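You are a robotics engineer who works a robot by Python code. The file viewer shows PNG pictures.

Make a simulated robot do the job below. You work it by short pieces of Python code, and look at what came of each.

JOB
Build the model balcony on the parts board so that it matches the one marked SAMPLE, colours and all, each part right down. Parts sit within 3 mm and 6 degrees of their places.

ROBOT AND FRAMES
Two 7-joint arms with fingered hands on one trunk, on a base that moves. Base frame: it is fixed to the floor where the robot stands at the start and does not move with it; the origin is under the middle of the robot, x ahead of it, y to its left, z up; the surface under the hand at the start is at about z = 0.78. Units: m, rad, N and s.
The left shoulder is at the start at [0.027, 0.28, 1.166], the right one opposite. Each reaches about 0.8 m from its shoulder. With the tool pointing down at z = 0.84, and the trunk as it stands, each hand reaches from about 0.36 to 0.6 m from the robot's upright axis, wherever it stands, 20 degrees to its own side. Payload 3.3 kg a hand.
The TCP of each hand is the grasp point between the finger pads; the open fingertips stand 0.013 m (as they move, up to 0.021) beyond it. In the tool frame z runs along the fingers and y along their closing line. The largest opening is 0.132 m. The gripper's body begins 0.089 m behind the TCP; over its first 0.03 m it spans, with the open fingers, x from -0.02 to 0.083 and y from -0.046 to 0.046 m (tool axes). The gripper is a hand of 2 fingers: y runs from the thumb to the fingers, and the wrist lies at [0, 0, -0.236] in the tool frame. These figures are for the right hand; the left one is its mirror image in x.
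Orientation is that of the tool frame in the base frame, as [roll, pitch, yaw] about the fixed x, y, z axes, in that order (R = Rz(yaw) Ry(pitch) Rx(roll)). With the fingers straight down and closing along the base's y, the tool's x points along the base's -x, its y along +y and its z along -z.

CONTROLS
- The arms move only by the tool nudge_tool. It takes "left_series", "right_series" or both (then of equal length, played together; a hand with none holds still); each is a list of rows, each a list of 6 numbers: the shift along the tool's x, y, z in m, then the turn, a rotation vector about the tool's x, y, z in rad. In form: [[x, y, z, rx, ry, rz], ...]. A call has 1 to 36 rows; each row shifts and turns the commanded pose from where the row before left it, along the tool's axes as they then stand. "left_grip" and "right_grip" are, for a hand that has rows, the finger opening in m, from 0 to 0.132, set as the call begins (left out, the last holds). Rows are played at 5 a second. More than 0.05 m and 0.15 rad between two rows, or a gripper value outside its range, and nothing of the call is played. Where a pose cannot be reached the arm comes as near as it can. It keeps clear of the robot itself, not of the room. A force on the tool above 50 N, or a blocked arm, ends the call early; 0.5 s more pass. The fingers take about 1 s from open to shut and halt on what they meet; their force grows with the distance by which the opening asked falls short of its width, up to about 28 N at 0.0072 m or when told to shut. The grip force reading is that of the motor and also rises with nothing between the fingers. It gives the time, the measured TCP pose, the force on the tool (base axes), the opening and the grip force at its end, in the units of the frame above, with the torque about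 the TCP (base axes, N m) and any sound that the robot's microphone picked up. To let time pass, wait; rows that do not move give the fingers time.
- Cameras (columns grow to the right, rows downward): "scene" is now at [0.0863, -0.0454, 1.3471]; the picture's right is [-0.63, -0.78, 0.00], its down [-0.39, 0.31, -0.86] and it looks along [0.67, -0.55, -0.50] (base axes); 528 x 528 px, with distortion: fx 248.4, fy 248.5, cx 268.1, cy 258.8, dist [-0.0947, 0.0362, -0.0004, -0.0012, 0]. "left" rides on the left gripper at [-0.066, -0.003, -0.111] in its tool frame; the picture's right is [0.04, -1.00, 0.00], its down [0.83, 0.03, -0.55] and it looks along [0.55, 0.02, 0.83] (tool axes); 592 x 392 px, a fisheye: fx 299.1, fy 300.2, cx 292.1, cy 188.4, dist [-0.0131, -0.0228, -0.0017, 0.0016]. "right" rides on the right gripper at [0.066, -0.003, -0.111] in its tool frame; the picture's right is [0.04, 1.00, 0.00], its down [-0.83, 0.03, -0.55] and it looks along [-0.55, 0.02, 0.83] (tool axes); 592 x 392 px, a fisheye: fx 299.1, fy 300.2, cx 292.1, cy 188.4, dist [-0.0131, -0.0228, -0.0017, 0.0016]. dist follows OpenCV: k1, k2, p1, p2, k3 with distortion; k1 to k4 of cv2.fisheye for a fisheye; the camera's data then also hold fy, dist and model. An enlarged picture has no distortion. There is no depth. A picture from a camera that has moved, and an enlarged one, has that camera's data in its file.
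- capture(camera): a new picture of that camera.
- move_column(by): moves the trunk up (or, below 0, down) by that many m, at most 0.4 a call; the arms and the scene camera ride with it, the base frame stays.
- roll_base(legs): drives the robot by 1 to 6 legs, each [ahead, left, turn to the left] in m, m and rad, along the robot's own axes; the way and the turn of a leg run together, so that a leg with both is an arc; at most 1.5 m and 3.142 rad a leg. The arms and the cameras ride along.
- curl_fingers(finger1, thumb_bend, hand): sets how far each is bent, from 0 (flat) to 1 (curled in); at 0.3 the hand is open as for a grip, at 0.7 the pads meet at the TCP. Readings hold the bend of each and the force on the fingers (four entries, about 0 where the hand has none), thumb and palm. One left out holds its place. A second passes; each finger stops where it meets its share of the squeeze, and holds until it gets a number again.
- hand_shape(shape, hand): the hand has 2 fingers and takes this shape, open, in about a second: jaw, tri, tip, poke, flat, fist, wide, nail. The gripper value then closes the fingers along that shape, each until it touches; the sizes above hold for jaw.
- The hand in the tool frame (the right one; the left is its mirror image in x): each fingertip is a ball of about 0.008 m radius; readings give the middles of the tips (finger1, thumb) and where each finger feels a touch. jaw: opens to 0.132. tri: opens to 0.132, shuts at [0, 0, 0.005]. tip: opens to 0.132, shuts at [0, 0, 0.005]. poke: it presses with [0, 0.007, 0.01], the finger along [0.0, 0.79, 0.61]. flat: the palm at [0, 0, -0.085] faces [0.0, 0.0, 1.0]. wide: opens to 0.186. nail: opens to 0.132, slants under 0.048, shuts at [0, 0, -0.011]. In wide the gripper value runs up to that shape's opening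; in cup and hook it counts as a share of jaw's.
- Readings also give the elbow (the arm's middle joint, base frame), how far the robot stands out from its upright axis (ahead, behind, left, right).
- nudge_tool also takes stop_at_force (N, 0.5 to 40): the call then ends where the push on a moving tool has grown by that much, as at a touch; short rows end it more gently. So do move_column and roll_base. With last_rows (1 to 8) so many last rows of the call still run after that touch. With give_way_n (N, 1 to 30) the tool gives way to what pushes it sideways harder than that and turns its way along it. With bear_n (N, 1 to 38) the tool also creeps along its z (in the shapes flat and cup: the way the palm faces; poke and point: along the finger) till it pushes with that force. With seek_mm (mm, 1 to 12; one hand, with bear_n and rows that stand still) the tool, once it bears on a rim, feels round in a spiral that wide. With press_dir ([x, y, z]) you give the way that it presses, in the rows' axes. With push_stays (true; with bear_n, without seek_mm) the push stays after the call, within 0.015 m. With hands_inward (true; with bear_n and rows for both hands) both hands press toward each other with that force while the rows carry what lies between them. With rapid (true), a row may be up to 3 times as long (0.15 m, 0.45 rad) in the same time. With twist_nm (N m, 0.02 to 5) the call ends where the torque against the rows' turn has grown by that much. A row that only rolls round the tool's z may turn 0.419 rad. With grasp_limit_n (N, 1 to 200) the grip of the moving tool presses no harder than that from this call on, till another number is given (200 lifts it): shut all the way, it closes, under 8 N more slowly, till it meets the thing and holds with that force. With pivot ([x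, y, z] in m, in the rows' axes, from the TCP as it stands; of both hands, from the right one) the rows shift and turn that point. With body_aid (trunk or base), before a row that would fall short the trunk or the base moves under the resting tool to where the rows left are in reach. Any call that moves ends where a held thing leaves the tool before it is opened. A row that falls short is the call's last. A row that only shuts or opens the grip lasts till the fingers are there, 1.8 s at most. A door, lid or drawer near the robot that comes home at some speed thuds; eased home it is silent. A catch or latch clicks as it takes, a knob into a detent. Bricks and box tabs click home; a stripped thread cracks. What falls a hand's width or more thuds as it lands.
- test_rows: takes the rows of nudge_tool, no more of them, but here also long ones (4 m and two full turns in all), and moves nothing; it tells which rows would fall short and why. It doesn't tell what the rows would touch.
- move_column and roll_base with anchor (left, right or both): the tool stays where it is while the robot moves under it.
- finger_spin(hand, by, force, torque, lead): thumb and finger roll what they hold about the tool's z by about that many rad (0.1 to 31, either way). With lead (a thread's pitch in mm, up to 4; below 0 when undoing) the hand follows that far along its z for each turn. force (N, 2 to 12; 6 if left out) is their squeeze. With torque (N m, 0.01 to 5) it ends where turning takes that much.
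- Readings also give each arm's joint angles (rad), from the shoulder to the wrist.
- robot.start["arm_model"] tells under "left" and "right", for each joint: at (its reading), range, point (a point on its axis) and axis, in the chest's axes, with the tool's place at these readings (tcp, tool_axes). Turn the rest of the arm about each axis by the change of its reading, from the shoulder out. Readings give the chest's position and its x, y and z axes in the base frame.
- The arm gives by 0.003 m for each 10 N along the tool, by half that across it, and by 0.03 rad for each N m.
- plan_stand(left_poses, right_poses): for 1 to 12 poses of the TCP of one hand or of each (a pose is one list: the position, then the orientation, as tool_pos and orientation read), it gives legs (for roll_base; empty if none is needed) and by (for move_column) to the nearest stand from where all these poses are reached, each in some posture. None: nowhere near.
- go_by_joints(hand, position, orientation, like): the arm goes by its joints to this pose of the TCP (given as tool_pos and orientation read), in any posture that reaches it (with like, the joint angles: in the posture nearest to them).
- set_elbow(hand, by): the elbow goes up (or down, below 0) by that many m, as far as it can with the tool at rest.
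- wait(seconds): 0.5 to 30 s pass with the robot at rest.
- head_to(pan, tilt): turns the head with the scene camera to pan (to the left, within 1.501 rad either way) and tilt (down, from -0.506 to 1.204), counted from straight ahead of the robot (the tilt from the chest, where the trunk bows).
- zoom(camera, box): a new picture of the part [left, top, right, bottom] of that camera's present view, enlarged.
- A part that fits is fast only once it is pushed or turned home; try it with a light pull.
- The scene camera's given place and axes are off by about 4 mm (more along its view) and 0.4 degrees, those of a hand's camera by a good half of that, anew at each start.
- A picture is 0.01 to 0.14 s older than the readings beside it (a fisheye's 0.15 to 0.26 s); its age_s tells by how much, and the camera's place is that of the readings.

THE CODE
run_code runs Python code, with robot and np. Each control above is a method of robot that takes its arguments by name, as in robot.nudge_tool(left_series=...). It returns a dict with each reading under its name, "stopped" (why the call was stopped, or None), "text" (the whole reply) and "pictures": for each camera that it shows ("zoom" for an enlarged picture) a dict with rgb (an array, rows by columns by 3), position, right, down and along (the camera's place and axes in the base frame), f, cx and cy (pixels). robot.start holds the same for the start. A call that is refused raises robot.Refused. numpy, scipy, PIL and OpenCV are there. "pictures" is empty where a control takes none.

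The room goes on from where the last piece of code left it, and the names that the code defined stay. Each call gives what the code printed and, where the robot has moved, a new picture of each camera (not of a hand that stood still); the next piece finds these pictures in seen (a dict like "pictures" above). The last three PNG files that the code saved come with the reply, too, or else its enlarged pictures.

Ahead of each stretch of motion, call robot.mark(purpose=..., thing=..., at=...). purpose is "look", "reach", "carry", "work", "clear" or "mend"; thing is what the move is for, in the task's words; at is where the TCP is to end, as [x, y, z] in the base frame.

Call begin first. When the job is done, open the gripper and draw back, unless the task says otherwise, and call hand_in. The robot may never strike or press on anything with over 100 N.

Request:
begin()

```text
The code runs in /workdir/runs/start0.
clock: 0.0
left_tool_pos: [0.28, -0.0104, 1.1614]
left_orientation: [-3.139, 0.005, 3.141]
left_ft_force: [-0.9, 0.8, -0.8]
left_torque: [-0.02, -0.01, -0.02]
left_gripper_width: 0.1318
left_grasp_force: 0.0
left_shape: jaw
left_bend: [0.3, 0.3]
left_finger forces: [0.1, 0.0, 0.0, 0.0, 0.0, 0.0]
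left_fingertips: [[-0.0005, 0.0745, 0.0049], [-0.0003, -0.0747, 0.0047]]
left_joint angles: [2.74, -0.358, -1.915, 1.148, -1.412, 1.269, -1.74]
left_elbow: [0.1466, 0.1498, 1.4028]
right_tool_pos: [0.3039, -0.4656, 1.1368]
right_orientation: [-3.138, 0.002, -3.139]
right_ft_force: [0.0, 0.1, -0.5]
right_torque: [0.01, 0.01, 0.01]
right_gripper_width: 0.1317
right_grasp_force: 0.1
right_shape: jaw
right_bend: [0.3, 0.3]
right_finger forces: [0.0, 0.0, 0.1, 0.1, 0.1, 0.1]
right_fingertips: [[0.0001, 0.074, 0.0061], [-0.0001, -0.0739, 0.0045]]
right_joint angles: [-0.129, 2.55, 0.176, 1.599, -1.422, 0.963, 0.284]
right_elbow: [0.093, -0.4384, 1.4016]
trunk travel left (down, up): [-0.447, 0.314]
robot x, y, heading: [-0.0004, -0.0009, -0.003]
stands out: [0.37, 0.281, 0.357, 0.55]
chest position: [0.0031, 0.0115, 1.1672]
chest axes: [[0.9995, -0.0003, -0.0303], [0.0, 1.0, -0.009], [0.0303, 0.009, 0.9995]]
head pan, tilt: [-0.682, 0.536]
at 0 s; pictures: scene, right, left
```

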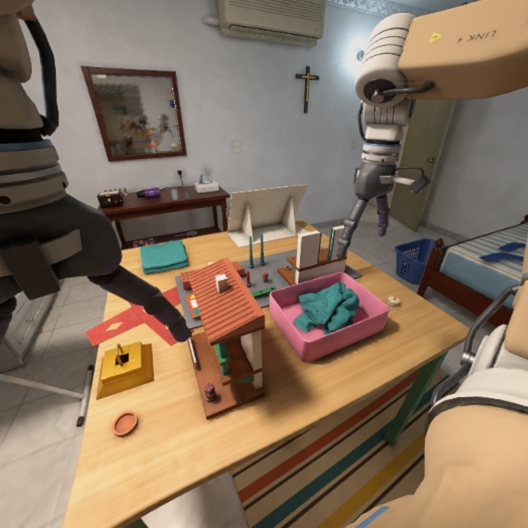

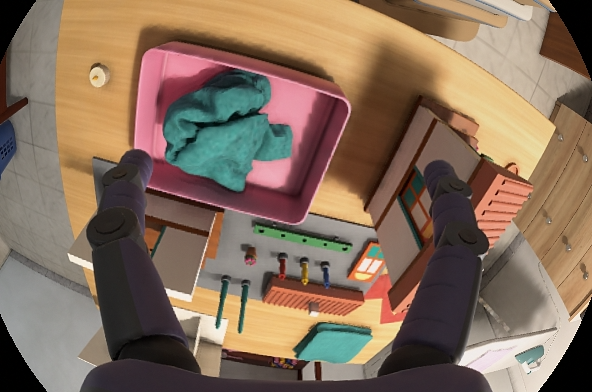

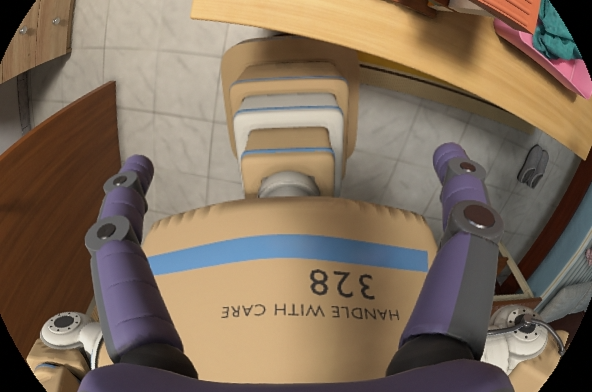

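```python
print(robot.start.keys())
for k,v in robot.start['pictures'].items():
    print(k, {kk:vv for kk,vv in v.items() if kk!='rgb'})
print(robot.start['arm_model'])
a=robot.zoom(camera='scene', box=[160,170,370,380])
b=robot.zoom(camera='right', box=[180,180,420,392])
c=robot.zoom(camera='right', box=[340,70,560,320])
print(a['text'])
print({kk:vv for kk,vv in a['pictures']['zoom'].items() if kk!='rgb'}, a['pictures']['zoom']['rgb'].shape)
```

```text
dict_keys(['stopped', 'text', 'clock', 'left_tool_pos', 'left_orientation', 'left_ft_force', 'left_torque', 'left_gripper_width', 'left_grasp_force', 'left_shape', 'left_bend', 'left_finger forces', 'left_fingertips', 'left_joint angles', 'left_elbow', 'right_tool_pos', 'right_orientation', 'right_ft_force', 'right_torque', 'right_gripper_width', 'right_grasp_force', 'right_shape', 'right_bend', 'right_finger forces', 'right_fingertips', 'right_joint angles', 'right_elbow', 'trunk travel left (down, up)', 'robot x, y, heading', 'stands out', 'chest position', 'chest axes', 'head pan, tilt', 'pictures', 'arm_model'])
scene {'position': array([ 0.0863, -0.0454,  1.3471]), 'right': array([-0.6303, -0.7763,  0.0045]), 'down': array([-0.3931,  0.3141, -0.8642]), 'along': array([ 0.6695, -0.5465, -0.5032]), 'f': 248.4, 'cx': 268.1, 'cy': 258.8, 'fy': 248.5, 'dist': array([-0.0947,  0.0362, -0.0004, -0.0012,  0.    ]), 'model': 'radial', 'age_s': 0.04}
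right {'position': array([ 0.2389, -0.4685,  1.2488]), 'right': array([-0.0375,  0.9993, -0.0044]), 'down': array([0.8314, 0.0336, 0.5548]), 'along': array([ 0.5545,  0.0172, -0.832 ]), 'f': 299.1, 'cx': 292.1, 'cy': 188.4, 'fy': 300.2, 'dist': array([-0.0131, -0.0228, -0.0017,  0.0016]), 'model': 'fisheye', 'age_s': 0.229}
left {'position': array([ 0.3467, -0.0117,  1.2729]), 'right': array([-4.430e-02, -9.991e-01,  3.000e-04]), 'down': array([-0.8358,  0.0371,  0.5478]), 'along': array([-0.5473,  0.024 , -0.8366]), 'f': 299.1, 'cx': 292.1, 'cy': 188.4, 'fy': 300.2, 'dist': array([-0.0131, -0.0228, -0.0017,  0.0016]), 'model': 'fisheye', 'age_s': 0.198}
{'left': {'at': [2.74052, -0.35744, -1.91428, 1.1486, -1.41145, 1.26851, -1.74027], 'range': [[-1.15192, 2.96706], [-0.40143, 2.56563], [-2.56563, 2.56563], [0.03491, 2.51327], [-1.46608, 1.46608], [-2.00713, 2.00713], [-3.00197, 3.00197]], 'point': [[0.0245, 0.2037, 0.0014], [0.0245, 0.2697, 0.002], [0.0567, 0.2385, 0.077], [0.1371, 0.1408, 0.2393], [0.207, -0.0459, 0.2561], [0.2742, -0.0343, 0.2373], [0.276, -0.0334, 0.1824]], 'axis': [[0.0003, -1.0, -0.009], [-0.9191, -0.0038, 0.3939], [-0.3691, 0.3575, -0.8579], [0.9118, 0.3181, -0.2598], [-0.263, -0.0337, -0.9642], [-0.1668, 0.9859, 0.011], [-0.0319, -0.0166, 0.9994]], 'slides': [False, False, False, False, False, False, False], 'tcp': [0.2818, -0.0304, 0.0011], 'tool_axes': [[-0.9995, 0.0024, -0.0318], [0.0019, 0.9999, 0.0167], [0.0319, 0.0166, -0.9994]]}, 'right': {'at': [-0.12898, 2.55045, 0.17698, 1.59855, -1.42297, 0.96255, 0.28449], 'range': [[-1.15192, 2.96706], [-0.40143, 2.56563], [-2.56563, 2.56563], [0.03491, 2.51327], [-1.46608, 1.46608], [-2.00713, 2.00713], [-3.00197, 3.00197]], 'point': [[0.0246, -0.2246, -0.0024], [0.0246, -0.2907, -0.003], [0.0343,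 -0.34, 0.0684], [0.0847, -0.451, 0.2343], [0.2837, -0.4347, 0.2466], [0.3011, -0.4898, 0.2058], [0.3026, -0.489, 0.1509]], 'axis': [[0.0003, -1.0, -0.009], [-0.9912, -0.0015, 0.1324], [0.1101, -0.5647, 0.8179], [-0.1021, 0.8121, 0.5744], [0.1374, -0.5604, 0.8167], [0.9594, 0.2802, 0.0308], [0.0278, 0.0146, -0.9995]], 'slides': [False, False, False, False, False, False, False], 'tcp': [0.3077, -0.4864, -0.0304], 'tool_axes': [[-0.9996, 0.0005, -0.0278], [0.0001, 0.9999, 0.0146], [0.0278, 0.0146, -0.9995]]}}
2.43 times; it has an f, cx and cy of its own
{'position': array([ 0.0863, -0.0454,  1.3471]), 'right': array([-0.6303, -0.7763,  0.0045]), 'down': array([-0.3931,  0.3141, -0.8642]), 'along': array([ 0.6695, -0.5465, -0.5032]), 'f': 602.4, 'cx': 271.1, 'cy': 222.0, 'age_s': 0.04} (528, 528, 3)
at 0 s; pictures: 002_zoom.png, 003_zoom.png, 004_zoom.png
```

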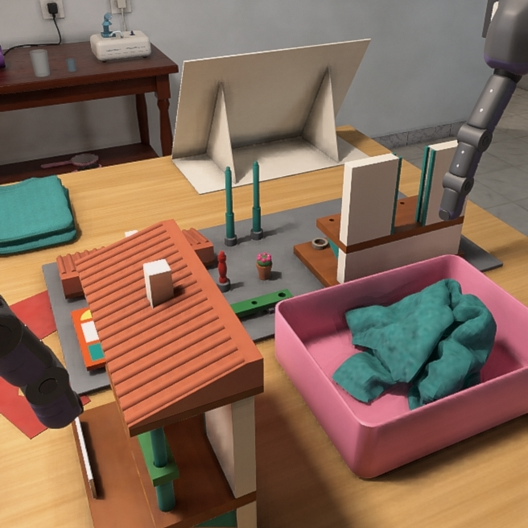

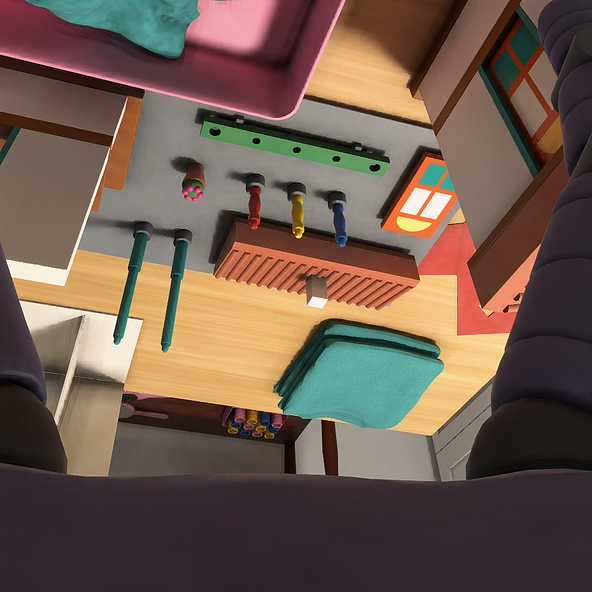

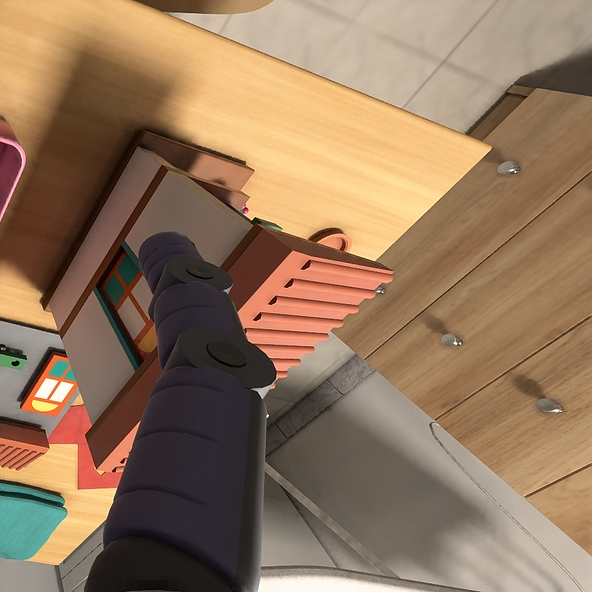

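```python
import cv2, numpy as np
from PIL import Image
from scipy.spatial.transform import Rotation as Rot
np.set_printoptions(precision=4, suppress=True, linewidth=160)
def Kof(p):
    return np.array([[p['f'],0,p['cx']],[0,p.get('fy',p['f']),p['cy']],[0,0,1.]])
def Rof(p):
    R=np.stack([p['right'],p['down'],p['along']],1).astype(float)
    u,s,vt=np.linalg.svd(R); return u@vt
def ray(p,uv):
    uv=np.array(uv,float).reshape(-1,1,2)
    m=p.get('model')
    if m=='fisheye':
        n=cv2.fisheye.undistortPoints(uv,Kof(p),np.array(p['dist'],float))
    elif m=='radial':
        n=cv2.undistortPointsIter(uv,Kof(p),np.array(p['dist'],float),None,None,(cv2.TERM_CRITERIA_COUNT|cv2.TERM_CRITERIA_EPS,100,1e-9))
    else:
        n=(uv-np.array([p['cx'],p['cy']]))/np.array([p['f'],p.get('fy',p['f'])])
    n=n.reshape(-1,2)
    d=np.c_[n,np.ones(len(n))]@Rof(p).T
    d/=np.linalg.norm(d,axis=1,keepdims=True)
    return d if len(d)>1 else d[0]
def onz(p,uv,z):
    d=ray(p,uv); o=np.array(p['position'])
    t=(z-o[2])/d[...,2]
    return o+d*np.asarray(t)[...,None]
def proj(p,P):
    P=np.array(P,float).reshape(-1,3)
    c=(P-np.array(p['position']))@Rof(p)
    m=p.get('model')
    if m=='fisheye':
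        r=np.hypot(c[:,0],c[:,1]); th=np.arctan2(r,c[:,2]); k=p['dist']
        td=th*(1+k[0]*th**2+k[1]*th**4+k[2]*th**6+k[3]*th**8)
        s=td/np.maximum(r,1e-12)
        uv=np.c_[p['f']*c[:,0]*s+p['cx'],p['fy']*c[:,1]*s+p['cy']]
    elif m=='radial':
        uv=cv2.projectPoints(c,np.zeros(3),np.zeros(3),Kof(p),np.array(p['dist'],float))[0].reshape(-1,2)
    else:
        uv=np.c_[p['f']*c[:,0]/c[:,2]+p['cx'],p.get('fy',p['f'])*c[:,1]/c[:,2]+p['cy']]
    return uv if len(uv)>1 else uv[0]
def tri(obs):
    A=np.zeros((3,3));b=np.zeros(3)
    for p,uv in obs:
        d=ray(p,uv);M=np.eye(3)-np.outer(d,d);A+=M;b+=M@np.array(p['position'])
    X=np.linalg.solve(A,b)
    res=[np.linalg.norm(np.cross(X-np.array(p['position']),ray(p,uv))) for p,uv in obs]
    return X,np.array(res)
def ortho(p,z,x0,x1,y0,y1,res=0.002):
    xs=np.arange(x1,x0,-res); ys=np.arange(y1,y0,-res)
    X,Y=np.meshgrid(xs,ys,indexing='ij')
    P=np.c_[X.ravel(),Y.ravel(),np.full(X.size,z)]
    uv=proj(p,P).astype(np.float32).reshape(X.shape+(2,))
    c=((P-np.array(p['position']))@Rof(p))
    bad=(c[:,2]/np.linalg.norm(c,axis=1)<0.3).reshape(X.shape)
    uv[bad]=-10
    return cv2.remap(p['rgb'],uv[...,0],uv[...,1],cv2.INTER_CUBIC)
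def save(img,name): Image.fromarray(np.ascontiguousarray(img)).save(name)
S0=robot.start['pictures']
ims=[]
for k in ['scene','right']:
    im=ortho(S0[k],0.78,-0.2,1.2,-1.2,0.3,0.002).copy()
    for x in np.arange(-0.2,1.21,0.2):
        r=int((1.2-x)/0.002); cv2.line(im,(0,r),(im.shape[1],r),(255,255,255),1); cv2.putText(im,'x%.1f'%x,(2,r-2),0,0.4,(255,255,0),1)
    for y in np.arange(-1.2,0.31,0.2):
        c=int((0.3-y)/0.002); cv2.line(im,(c,0),(c,im.shape[0]),(255,255,255),1); cv2.putText(im,'y%.1f'%y,(c+2,12),0,0.4,(255,255,0),1)
    ims.append(im)
save(np.hstack(ims),'ortho.png')
```

```text
at 0 s; pictures: ortho.png
```

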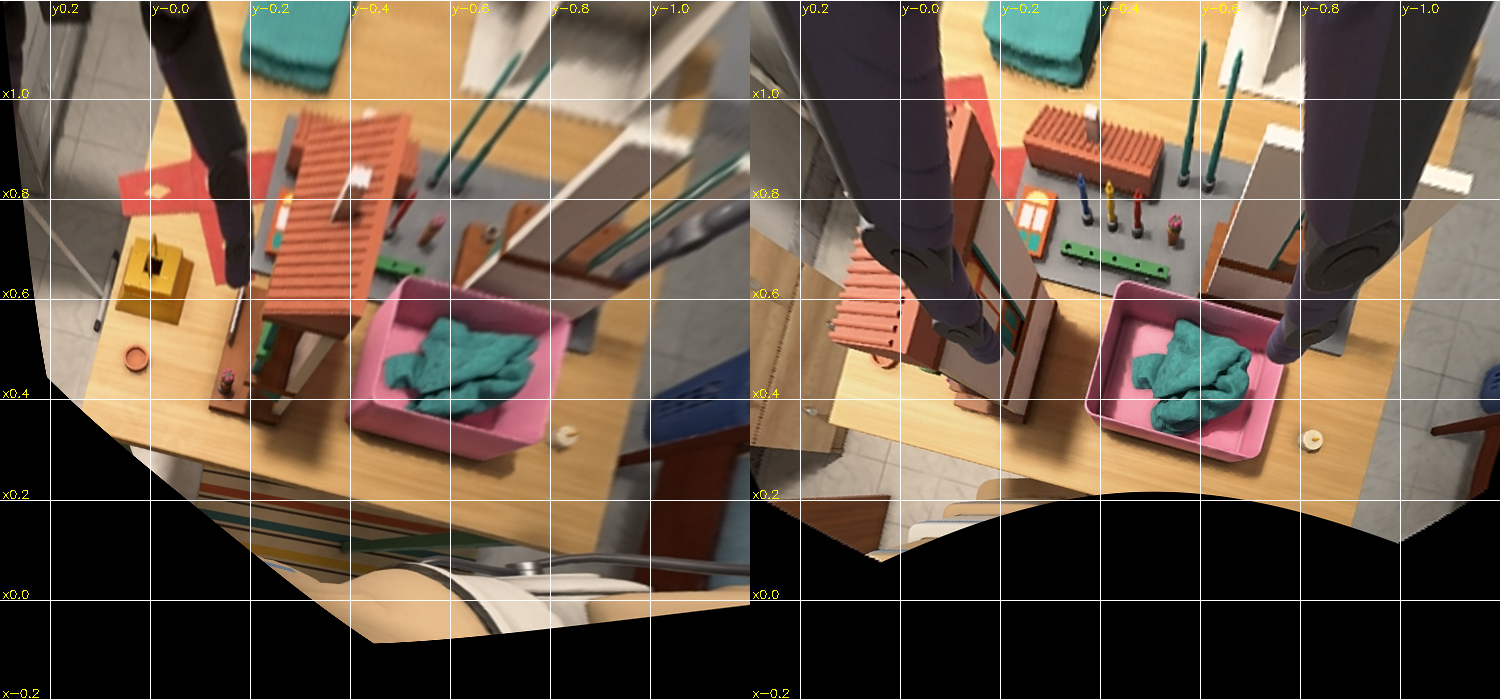

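```python
def Z(cam,box,name=None):
    r=robot.zoom(camera=cam,box=list(map(float,box))); p=r['pictures']['zoom']
    if name: save(p['rgb'],name)
    return p
z1=Z('scene',[170,315,280,425])
z2=Z('scene',[265,215,355,305])
z3=Z('right',[60,150,250,340])
```

```text
at 0 s; pictures: 005_zoom.png, 006_zoom.png, 007_zoom.png
```

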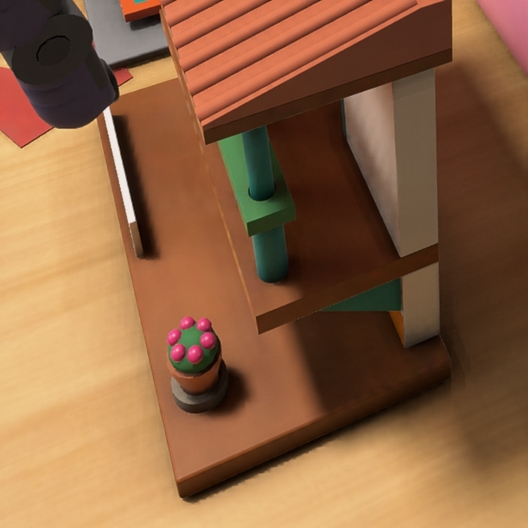

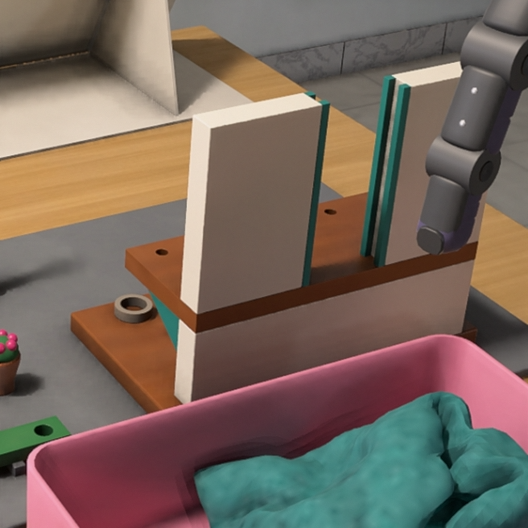

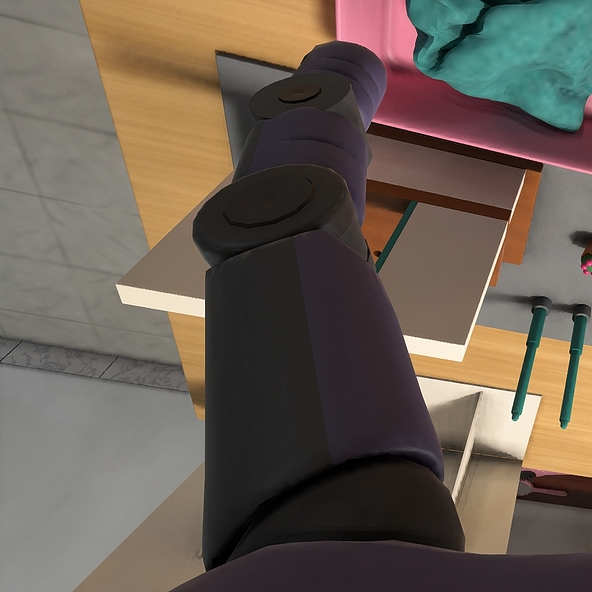

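```python
s=S0['scene'];r=S0['right'];l=S0['left']
for uv in [(467,327),(125,251),(310,222),(63,527),(97,350),(238,462)]:
    print(uv,onz(s,uv,0.78))
print(tri([(s,(467,327)),(l,(590,160))]))
print('corner',onz(r,(557,124),0.78),onz(l,(191,19),0.78),tri([(r,(557,124)),(l,(191,19))]))
print('candle',tri([(s,(394,300)),(r,(99,76))]))
print('board corner', onz(r,(92,157),0.78))
z1=Z('scene',[90,150,350,300])
z2=Z('scene',[330,170,528,370])
z3=Z('scene',[0,250,200,528])
```

```text
(467, 327) [ 0.1017 -0.8869  0.78  ]
(125, 251) [ 1.3379 -0.1606  0.78  ]
(310, 222) [ 1.0286 -1.1452  0.78  ]
(63, 527) [0.3802 0.1366 0.78  ]
(97, 350) [0.7437 0.0452 0.78  ]
(238, 462) [ 0.2726 -0.1258  0.78  ]
(array([ 0.1024, -0.852 ,  0.8084]), array([0.0043, 0.0043]))
corner [0.3484 0.1465 0.78  ] [0.3599 0.1525 0.78  ] (array([0.3552, 0.1564, 0.7715]), array([0.005, 0.005]))
candle (array([ 0.3178, -0.8051,  0.7986]), array([0.0004, 0.0004]))
board corner [ 0.4893 -0.8825  0.78  ]
at 0 s; pictures: 008_zoom.png, 009_zoom.png, 010_zoom.png
```

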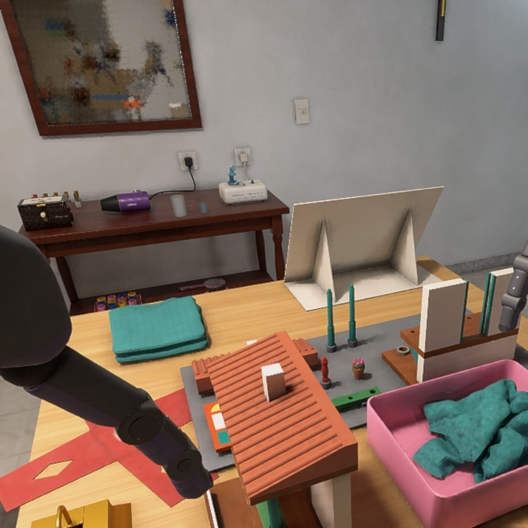

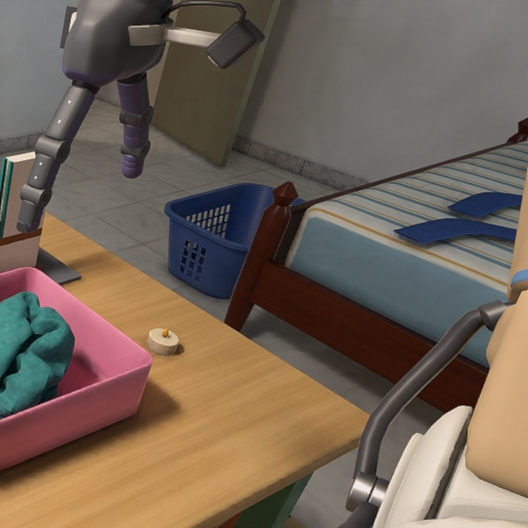

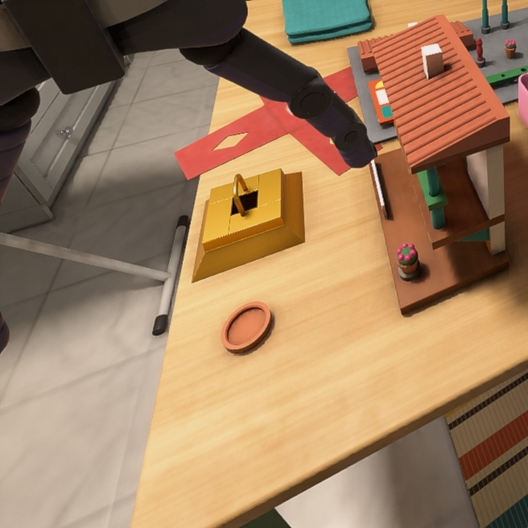

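```python
robot.mark(purpose='look',thing='floor round the table',at=[0.28,-0.01,1.16])
h1=robot.head_to(pan=0.55,tilt=0.6)
print(h1['text'])
```

```text
clock: 1.8
left_tool_pos: [0.2802, -0.0105, 1.1611]
left_orientation: [-3.138, 0.009, 3.138]
left_ft_force: [0.3, -0.2, 0.1]
left_torque: [-0.02, 0.02, 0.0]
left_gripper_width: 0.1318
left_grasp_force: 0.0
left_shape: jaw
left_bend: [0.3, 0.3]
left_finger forces: [0.1, 0.1, 0.1, 0.0, 0.0, 0.0]
left_fingertips: [[-0.0005, 0.0745, 0.0049], [-0.0003, -0.0747, 0.0047]]
left_joint angles: [2.737, -0.354, -1.904, 1.15, -1.419, 1.257, -1.74]
left_elbow: [0.1446, 0.1518, 1.3987]
right_tool_pos: [0.3049, -0.4672, 1.1382]
right_orientation: [-3.137, 0.004, -3.139]
right_ft_force: [0.3, 0.0, 0.5]
right_torque: [-0.01, 0.01, 0.02]
right_gripper_width: 0.1317
right_grasp_force: 0.1
right_shape: jaw
right_bend: [0.3, 0.3]
right_finger forces: [0.1, 0.1, 0.0, 0.0, 0.0, 0.1]
right_fingertips: [[0.0001, 0.074, 0.0061], [-0.0001, -0.0739, 0.0045]]
right_joint angles: [-0.124, 2.546, 0.178, 1.604, -1.424, 0.958, 0.286]
right_elbow: [0.0934, -0.4401, 1.3992]
trunk travel left (down, up): [-0.447, 0.314]
robot x, y, heading: [-0.0004, -0.0009, -0.003]
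stands out: [0.37, 0.281, 0.357, 0.551]
chest position: [0.0031, 0.0115, 1.1672]
chest axes: [[0.9995, -0.0003, -0.0303], [0.0, 1.0, -0.009], [0.0303, 0.009, 0.9995]]
head pan, tilt: [0.55, 0.602]
at 2 s; pictures: scene
```

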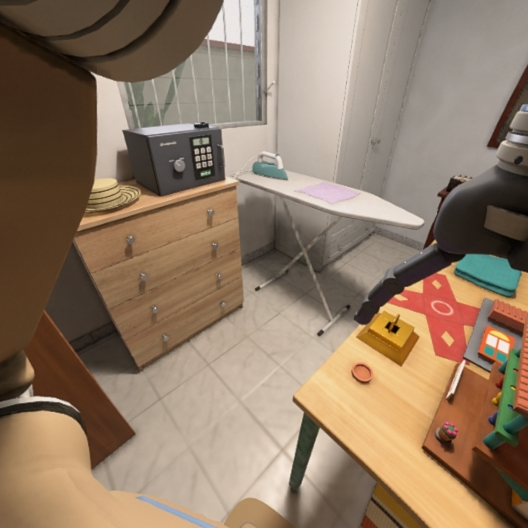

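```python
s1=seen['scene']
print({k:v for k,v in s1.items() if k!='rgb'})
zs1=Z('scene',[410,340,528,458],'a.png')
def floor(ps,z=0,x0=-1.2,x1=3.0,y0=-2.6,y1=2.0,res=0.006):
    ims=[]
    for p in ps:
        im=ortho(p,z,x0,x1,y0,y1,res).copy()
        for x in np.arange(np.ceil(x0*2)/2,x1,0.5):
            r=int((x1-x)/res); cv2.line(im,(0,r),(im.shape[1],r),(255,255,255),1); cv2.putText(im,'x%.1f'%x,(2,r-2),0,0.4,(255,255,0),1)
        for y in np.arange(np.ceil(y0*2)/2,y1,0.5):
            c=int((y1-y)/res); cv2.line(im,(c,0),(c,im.shape[0]),(255,255,255),1); cv2.putText(im,'y%.1f'%y,(c+2,12),0,0.4,(255,255,0),1)
        ims.append(im)
    return np.hstack(ims)
save(floor([s1,S0['scene']]),'b.png')
save(floor([S0['left'],S0['right']]),'c.png')
```

```text
{'position': array([0.0918, 0.0588, 1.3402]), 'right': array([ 0.5218, -0.853 ,  0.0097]), 'down': array([-0.4794, -0.3027, -0.8237]), 'along': array([ 0.7056,  0.4252, -0.5669]), 'f': 248.4, 'cx': 268.1, 'cy': 258.8, 'fy': 248.5, 'dist': array([-0.0947,  0.0362, -0.0004, -0.0012,  0.    ]), 'model': 'radial', 'age_s': 0.022}
at 2 s; pictures: a.png, b.png, c.png
```

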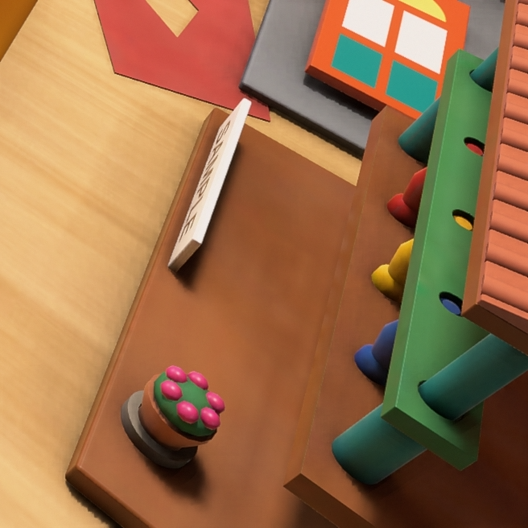

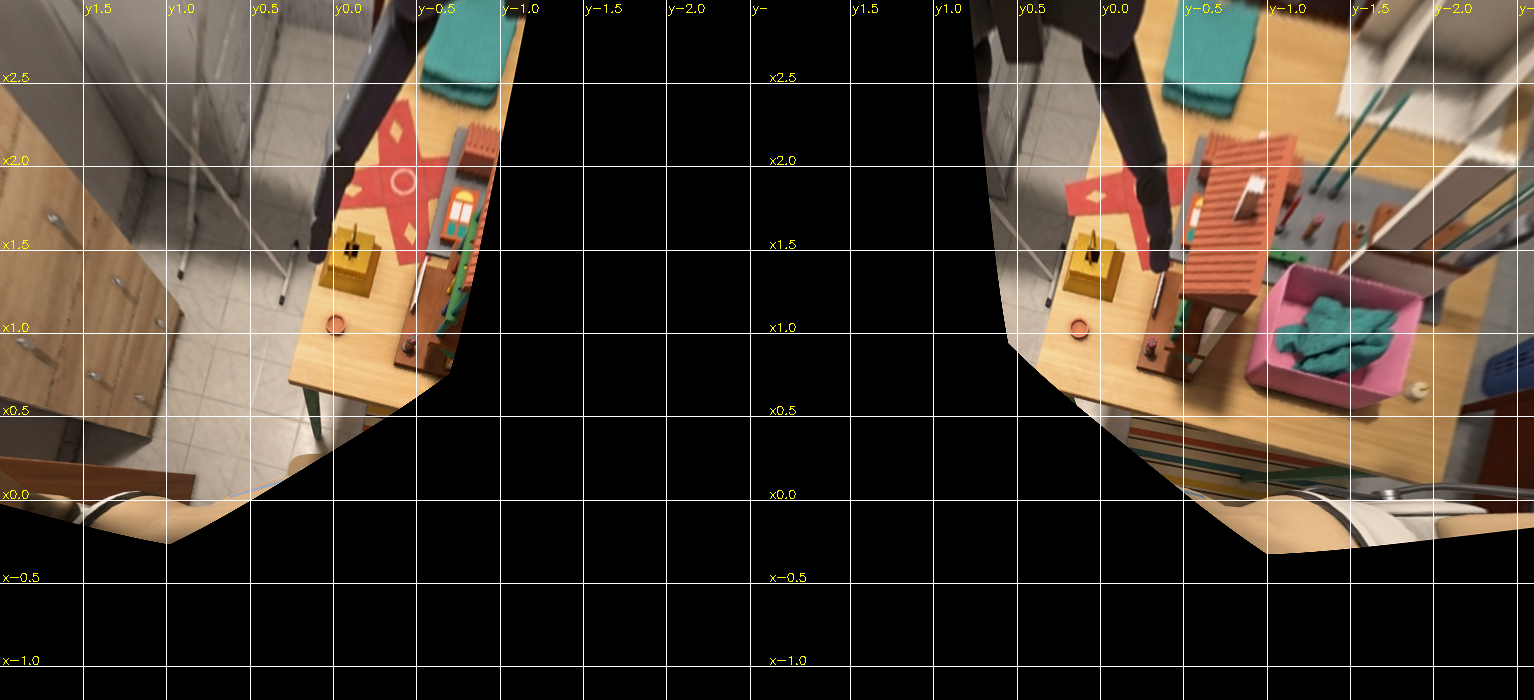

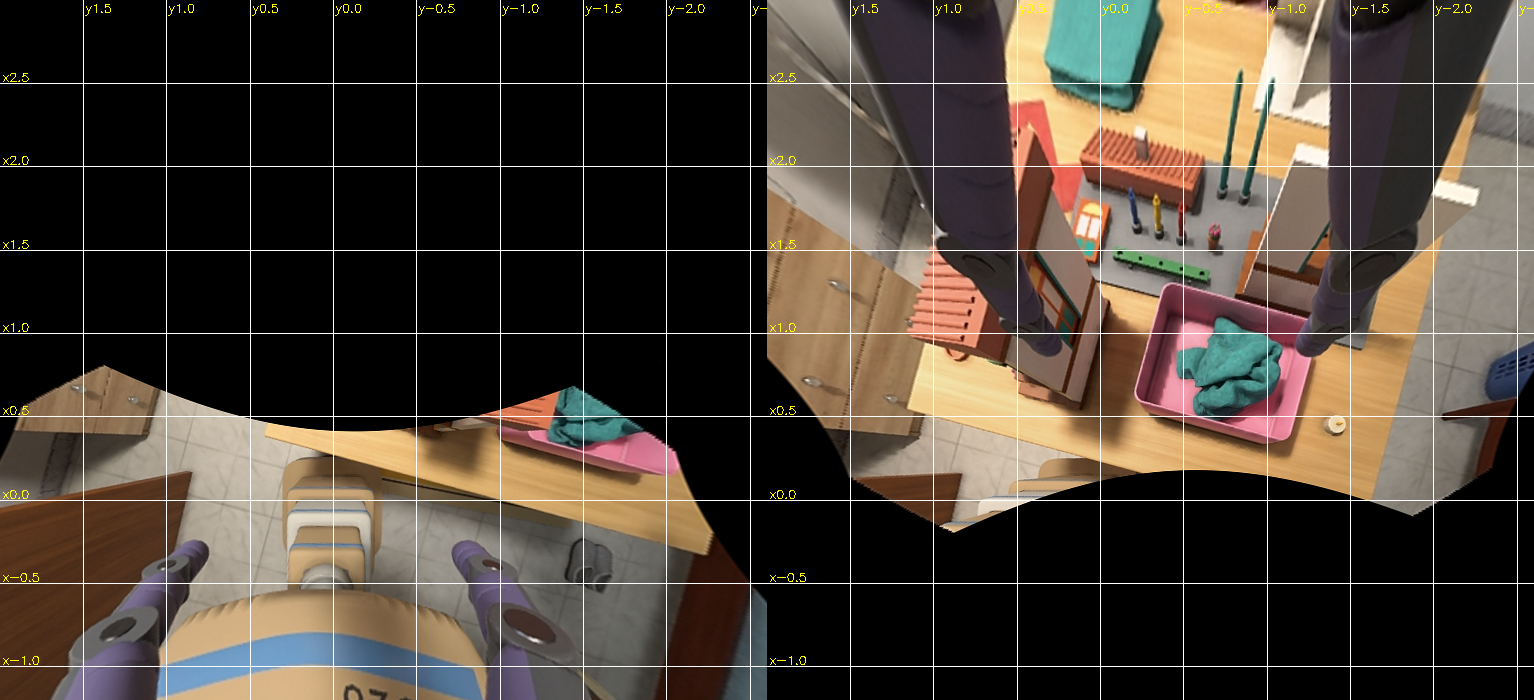

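```python
import time
for pos in [[0.75,-0.27,0.80],[0.83,-0.59,0.9],[0.87,-0.38,0.85],[0.68,-0.72,0.95],[0.6,-0.72,1.1],[0.67,-0.43,0.8]]:
    for hand in ['right','left']:
        try:
            t=time.time()
            r=robot.plan_stand(**{hand+'_poses':[pos+[np.pi,0,np.pi-0.25]]})
            print(pos,hand,r['text'],round(time.time()-t,1))
        except Exception as e: print(pos,hand,'ERR',e)
print(r)
```

```text
[0.75, -0.27, 0.8] right legs: [[0.075, -0.075, 0.0], [0.0, 0.0, 1.047]]
by: 0.0 0.6
[0.75, -0.27, 0.8] left legs: [[0.075, -0.225, 0.0], [0.0, 0.0, -1.047]]
by: -0.1 0.7
[0.83, -0.59, 0.9] right legs: [[0.15, -0.3, 0.0], [0.0, 0.0, 1.047]]
by: -0.1 0.5
[0.83, -0.59, 0.9] left legs: [[0.075, -0.525, 0.0], [0.0, 0.0, -1.571]]
by: -0.1 0.7
[0.87, -0.38, 0.85] right legs: [[0.15, -0.3, 0.0], [0.0, 0.0, 1.047]]
by: -0.1 0.5
[0.87, -0.38, 0.85] left legs: [[0.075, -0.3, 0.0], [0.0, 0.0, -1.571]]
by: -0.1 0.5
[0.68, -0.72, 0.95] right legs: [[0.15, -0.3, 0.0], [0.0, 0.0, 0.262]]
by: -0.1 0.5
[0.68, -0.72, 0.95] left legs: [[0.075, -0.45, 0.0], [0.0, 0.0, -1.571]]
by: -0.1 0.6
[0.6, -0.72, 1.1] right legs: [[0.075, -0.3, 0.0], [0.0, 0.0, 0.524]]
by: 0.0 0.7
[0.6, -0.72, 1.1] left legs: [[0.0, -0.45, 0.0], [0.0, 0.0, -1.571]]
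by: 0.0 0.7
[0.67, -0.43, 0.8] right legs: [[0.075, -0.075, 0.0], [0.0, 0.0, 0.524]]
by: -0.1 0.8
[0.67, -0.43, 0.8] left legs: [[0.075, -0.3, 0.0], [0.0, 0.0, -1.047]]
by: 0.0 0.6
{'stopped': None, 'text': 'legs: [[0.075, -0.3, 0.0], [0.0, 0.0, -1.047]]\nby: 0.0', 'legs': [[0.075, -0.3, 0.0], [0.0, 0.0, -1.047]], 'by': 0.0, 'pictures': {}}
at 2 s; pictures: scene
```

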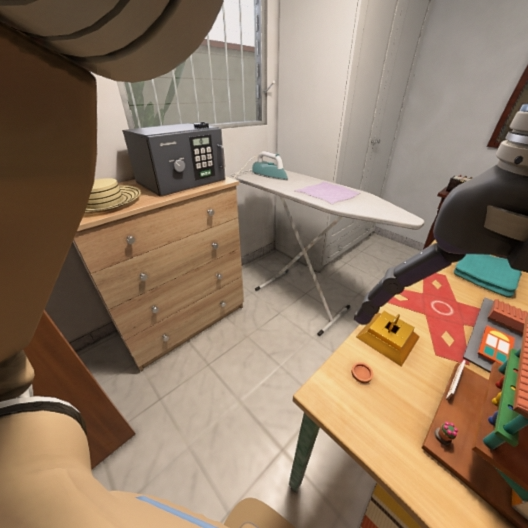

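```python
zl=Z('left',[190,0,410,220],'a.png')
zr=Z('right',[340,0,560,110],'b.png')
zl2=Z('left',[340,0,592,252],'c.png')
```

```text
at 2 s; pictures: a.png, b.png, c.png
```

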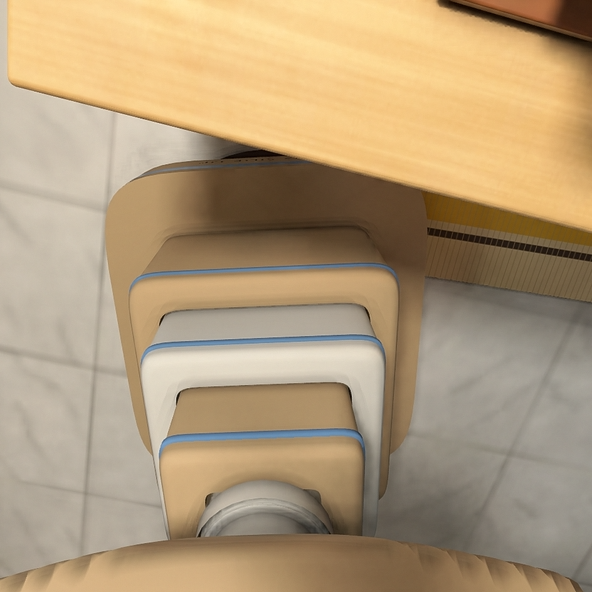

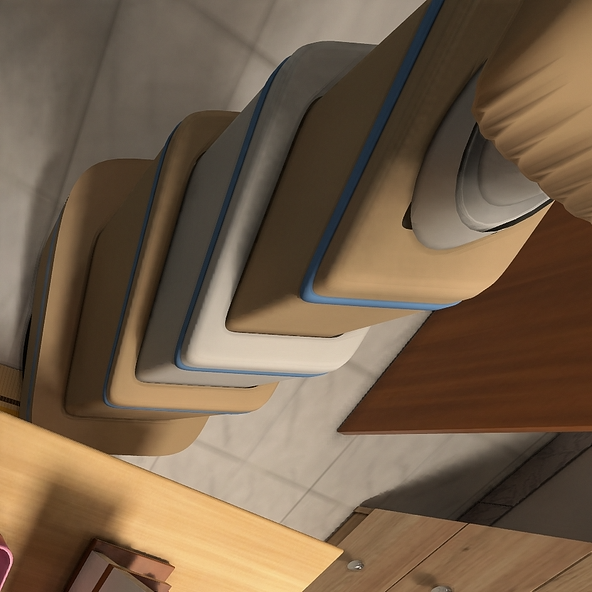

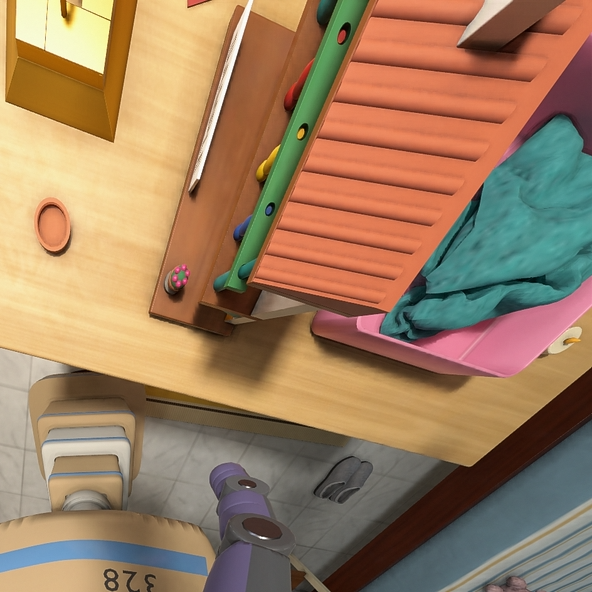

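```python
for n,a,b in [('top RF',(358,433),(305,296)),('mid RF',(380,340),(177,366)),('low RF',(392,268),(105,403)),('top LF',(166,439),(448,307)),('mid LF',(147,348),(316,375)),('low LF',(136,278),(246,413)),('colbase RF',(366,229),(66,413)),('base LF',(118,187),(196,442))]:
    print(n,tri([(zl,a),(zr,b)]))
print('table corner',tri([(zl,(10,84)),(zr,(344,551))]))
print('door edge floor', onz(zr,(338,432),0))
for uv in [(330,500),(318,490),(372,465),(350,500)]: print('slipper',onz(zl2,uv,0.02))
print('rug',onz(zl,(427,277),0),onz(zl,(590,302),0),onz(zl2,(340,443),0))
print('bed', onz(zl2,(330,585),0.3),onz(zl2,(590,370),0.3))
zz=Z('left',[400,0,592,130],'a.png')
zz2=Z('left',[0,0,200,200],'b.png')
zz3=Z('right',[0,0,160,200],'c.png')
```

```text
top RF (array([ 0.087 , -0.0794,  0.7506]), array([0.0014, 0.0014]))
mid RF (array([ 0.1246, -0.1177,  0.6089]), array([0.0012, 0.0012]))
low RF (array([ 0.1597, -0.1535,  0.4486]), array([0.0025, 0.0025]))
top LF (array([0.0867, 0.0945, 0.7453]), array([0.0007, 0.0007]))
mid LF (array([0.1203, 0.1326, 0.5838]), array([0.0006, 0.0006]))
low LF (array([0.1599, 0.1653, 0.4296]), array([0.0002, 0.0002]))
colbase RF (array([ 0.1612, -0.1539,  0.1906]), array([0.0039, 0.0039]))
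base LF (array([0.2267, 0.2171, 0.225 ]), array([0.0166, 0.0166]))
table corner (array([0.3577, 0.1572, 0.7707]), array([0.001, 0.001]))
door edge floor [0.1571 0.839  0.    ]
slipper [-0.5188 -1.514   0.02  ]
slipper [-0.4404 -1.4012  0.02  ]
slipper [-0.283  -1.6334  0.02  ]
slipper [-0.5244 -1.6418  0.02  ]
rug [ 0.0436 -0.2995  0.    ] [-0.017  -0.6213  0.    ] [-0.1487 -1.3977  0.    ]
bed [-0.9927 -1.5174  0.3   ] [ 0.2074 -1.8379  0.3   ]
at 2 s; pictures: a.png, b.png, c.png
```

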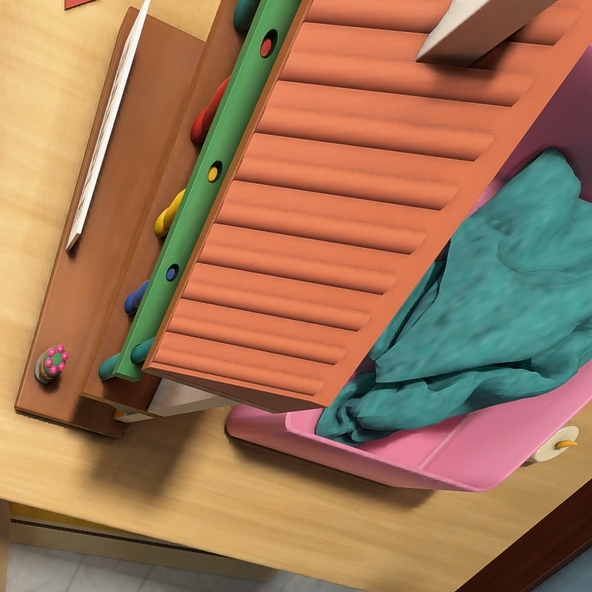

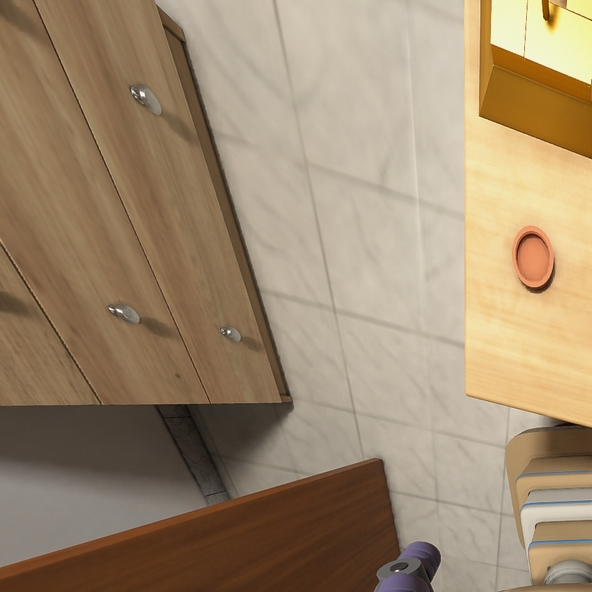

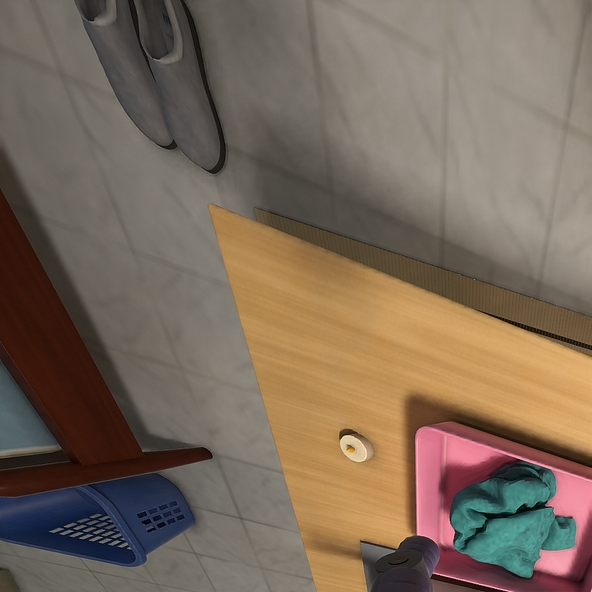

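```python
p_door=Z('right',[335,225,405,295],'a.png')
p_bal=Z('right',[262,225,342,305],'b.png')
p_post=Z('right',[195,255,280,340],'c.png')
```

```text
at 2 s; pictures: a.png, b.png, c.png
```

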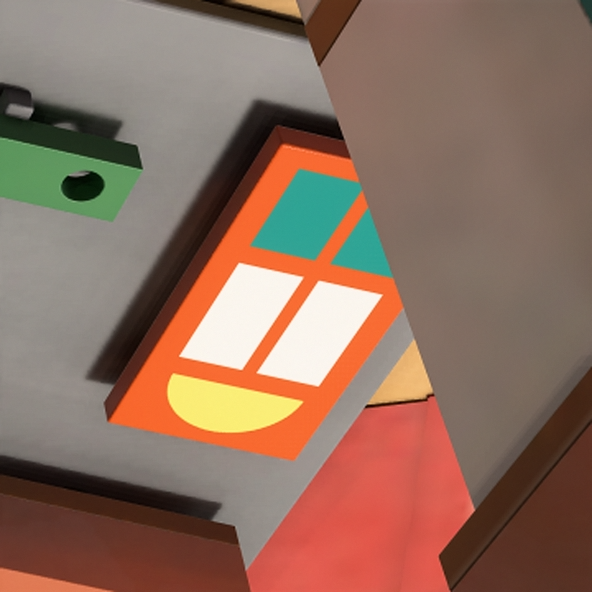

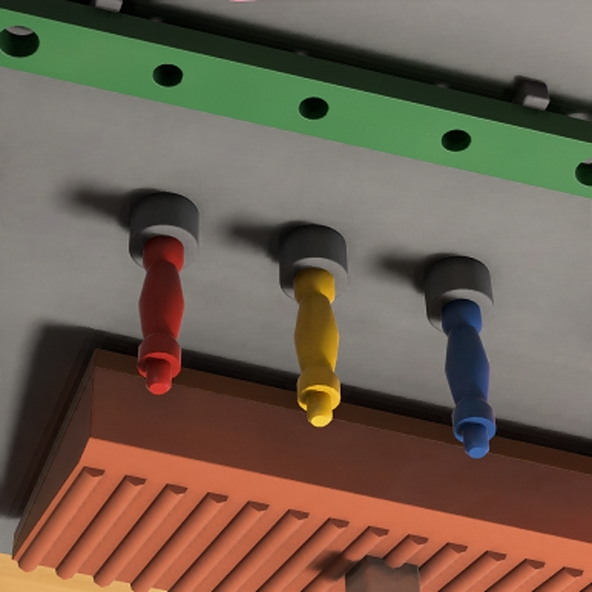

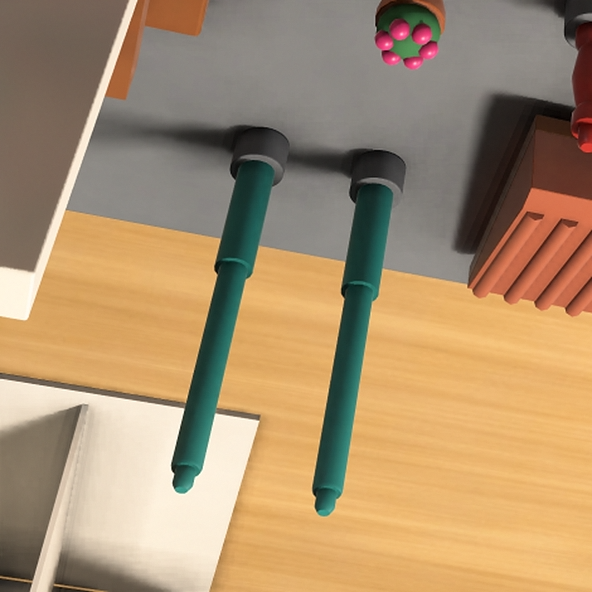

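```python
p_roof=Z('right',[255,235,375,355],'a.png')
p_rail=Z('right',[238,190,358,310],'b.png')
p_samp=Z('right',[360,150,480,320],'c.png')
```

```text
at 2 s; pictures: a.png, b.png, c.png
```

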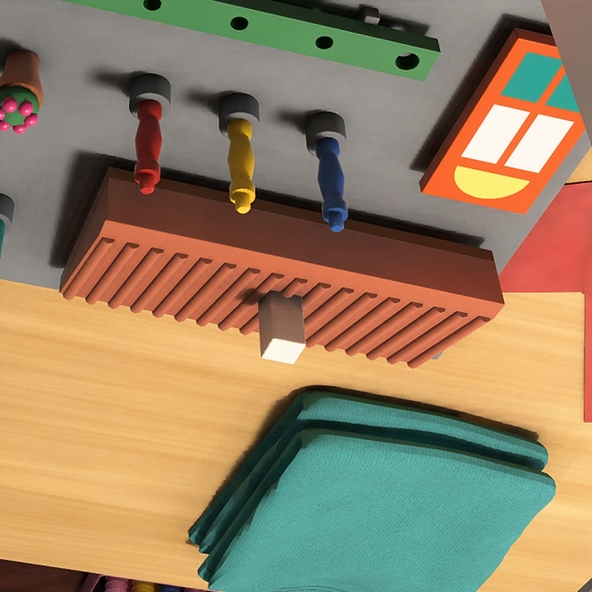

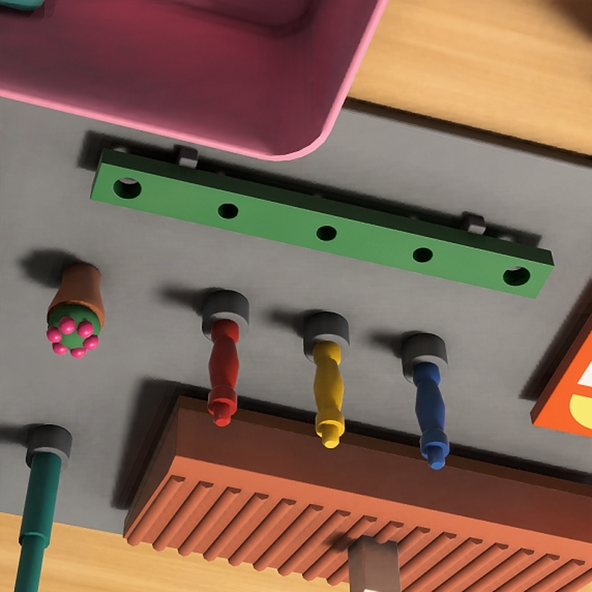

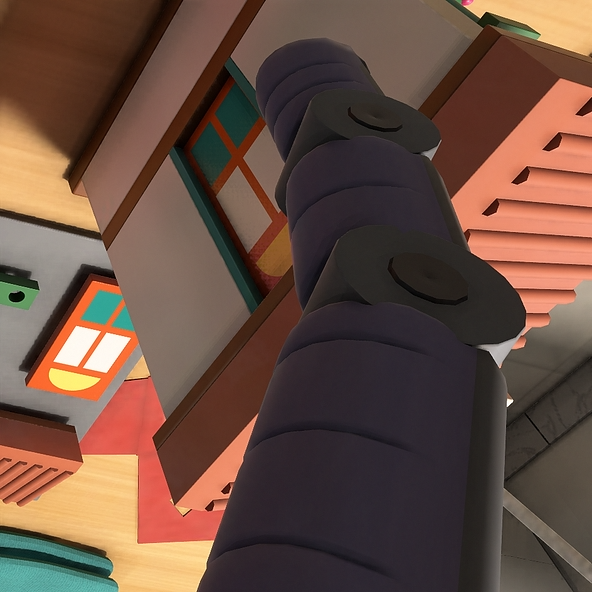

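```python
import os,glob,json
print(os.getcwd(),sorted(os.listdir('.')))
im=Image.open('006_zoom.png'); print(im.info)
za=a['pictures']['zoom'] if isinstance(a,dict) else None
print(type(a))
```

```text
/workdir/runs/start0 ['.link', '.mark', '.new', '.shown', 'a.png', 'b.png', 'c.png', 'now.json', 'ortho.png', 'pics', 'printed.txt']
Traceback (most recent call last):
  File "code12", line 4, in <module>
    im=Image.open('006_zoom.png'); print(im.info)
FileNotFoundError: [Errno 2] No such file or directory: '006_zoom.png'
at 2 s; pictures: none, as the robot has not moved
```

```python
print(sorted(os.listdir('pics')))
fn=[f for f in sorted(os.listdir('pics')) if '006' in f][0]
im=Image.open('pics/'+fn); print(im.info)
```

```text
['000_left.json', '000_left.png', '000_right.json', '000_right.png', '000_scene.json', '000_scene.png', '001_left.json', '001_left.png', '001_right.json', '001_right.png', '001_scene.json', '001_scene.png', '002_zoom.json', '002_zoom.png', '003_zoom.json', '003_zoom.png', '004_zoom.json', '004_zoom.png', '005_zoom.json', '005_zoom.png', '006_zoom.json', '006_zoom.png', '007_zoom.json', '007_zoom.png', '008_zoom.json', '008_zoom.png', '009_zoom.json', '009_zoom.png', '010_zoom.json', '010_zoom.png', '012_left.json', '012_left.png', '012_right.json', '012_right.png', '012_scene.json', '012_scene.png', '013_zoom.json', '013_zoom.png', '026_left.json', '026_left.png', '026_right.json', '026_right.png', '026_scene.json', '026_scene.png', '027_zoom.json', '027_zoom.png', '028_zoom.json', '028_zoom.png', '029_zoom.json', '029_zoom.png', '030_zoom.json', '030_zoom.png', '031_zoom.json', '031_zoom.png', '032_zoom.json', '032_zoom.png', '033_zoom.json', '033_zoom.png', '034_zoom.json', '034_zoom.png', '035_zoom.json', '035_zoom.png', '036_zoom.json',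 '036_zoom.png', '037_zoom.json', '037_zoom.png', '038_zoom.json', '038_zoom.png']
Traceback (most recent call last):
  File "code13", line 4, in <module>
    im=Image.open('pics/'+fn); print(im.info)
PIL.UnidentifiedImageError: cannot identify image file 'pics/006_zoom.json'
at 2 s; pictures: none, as the robot has not moved
```

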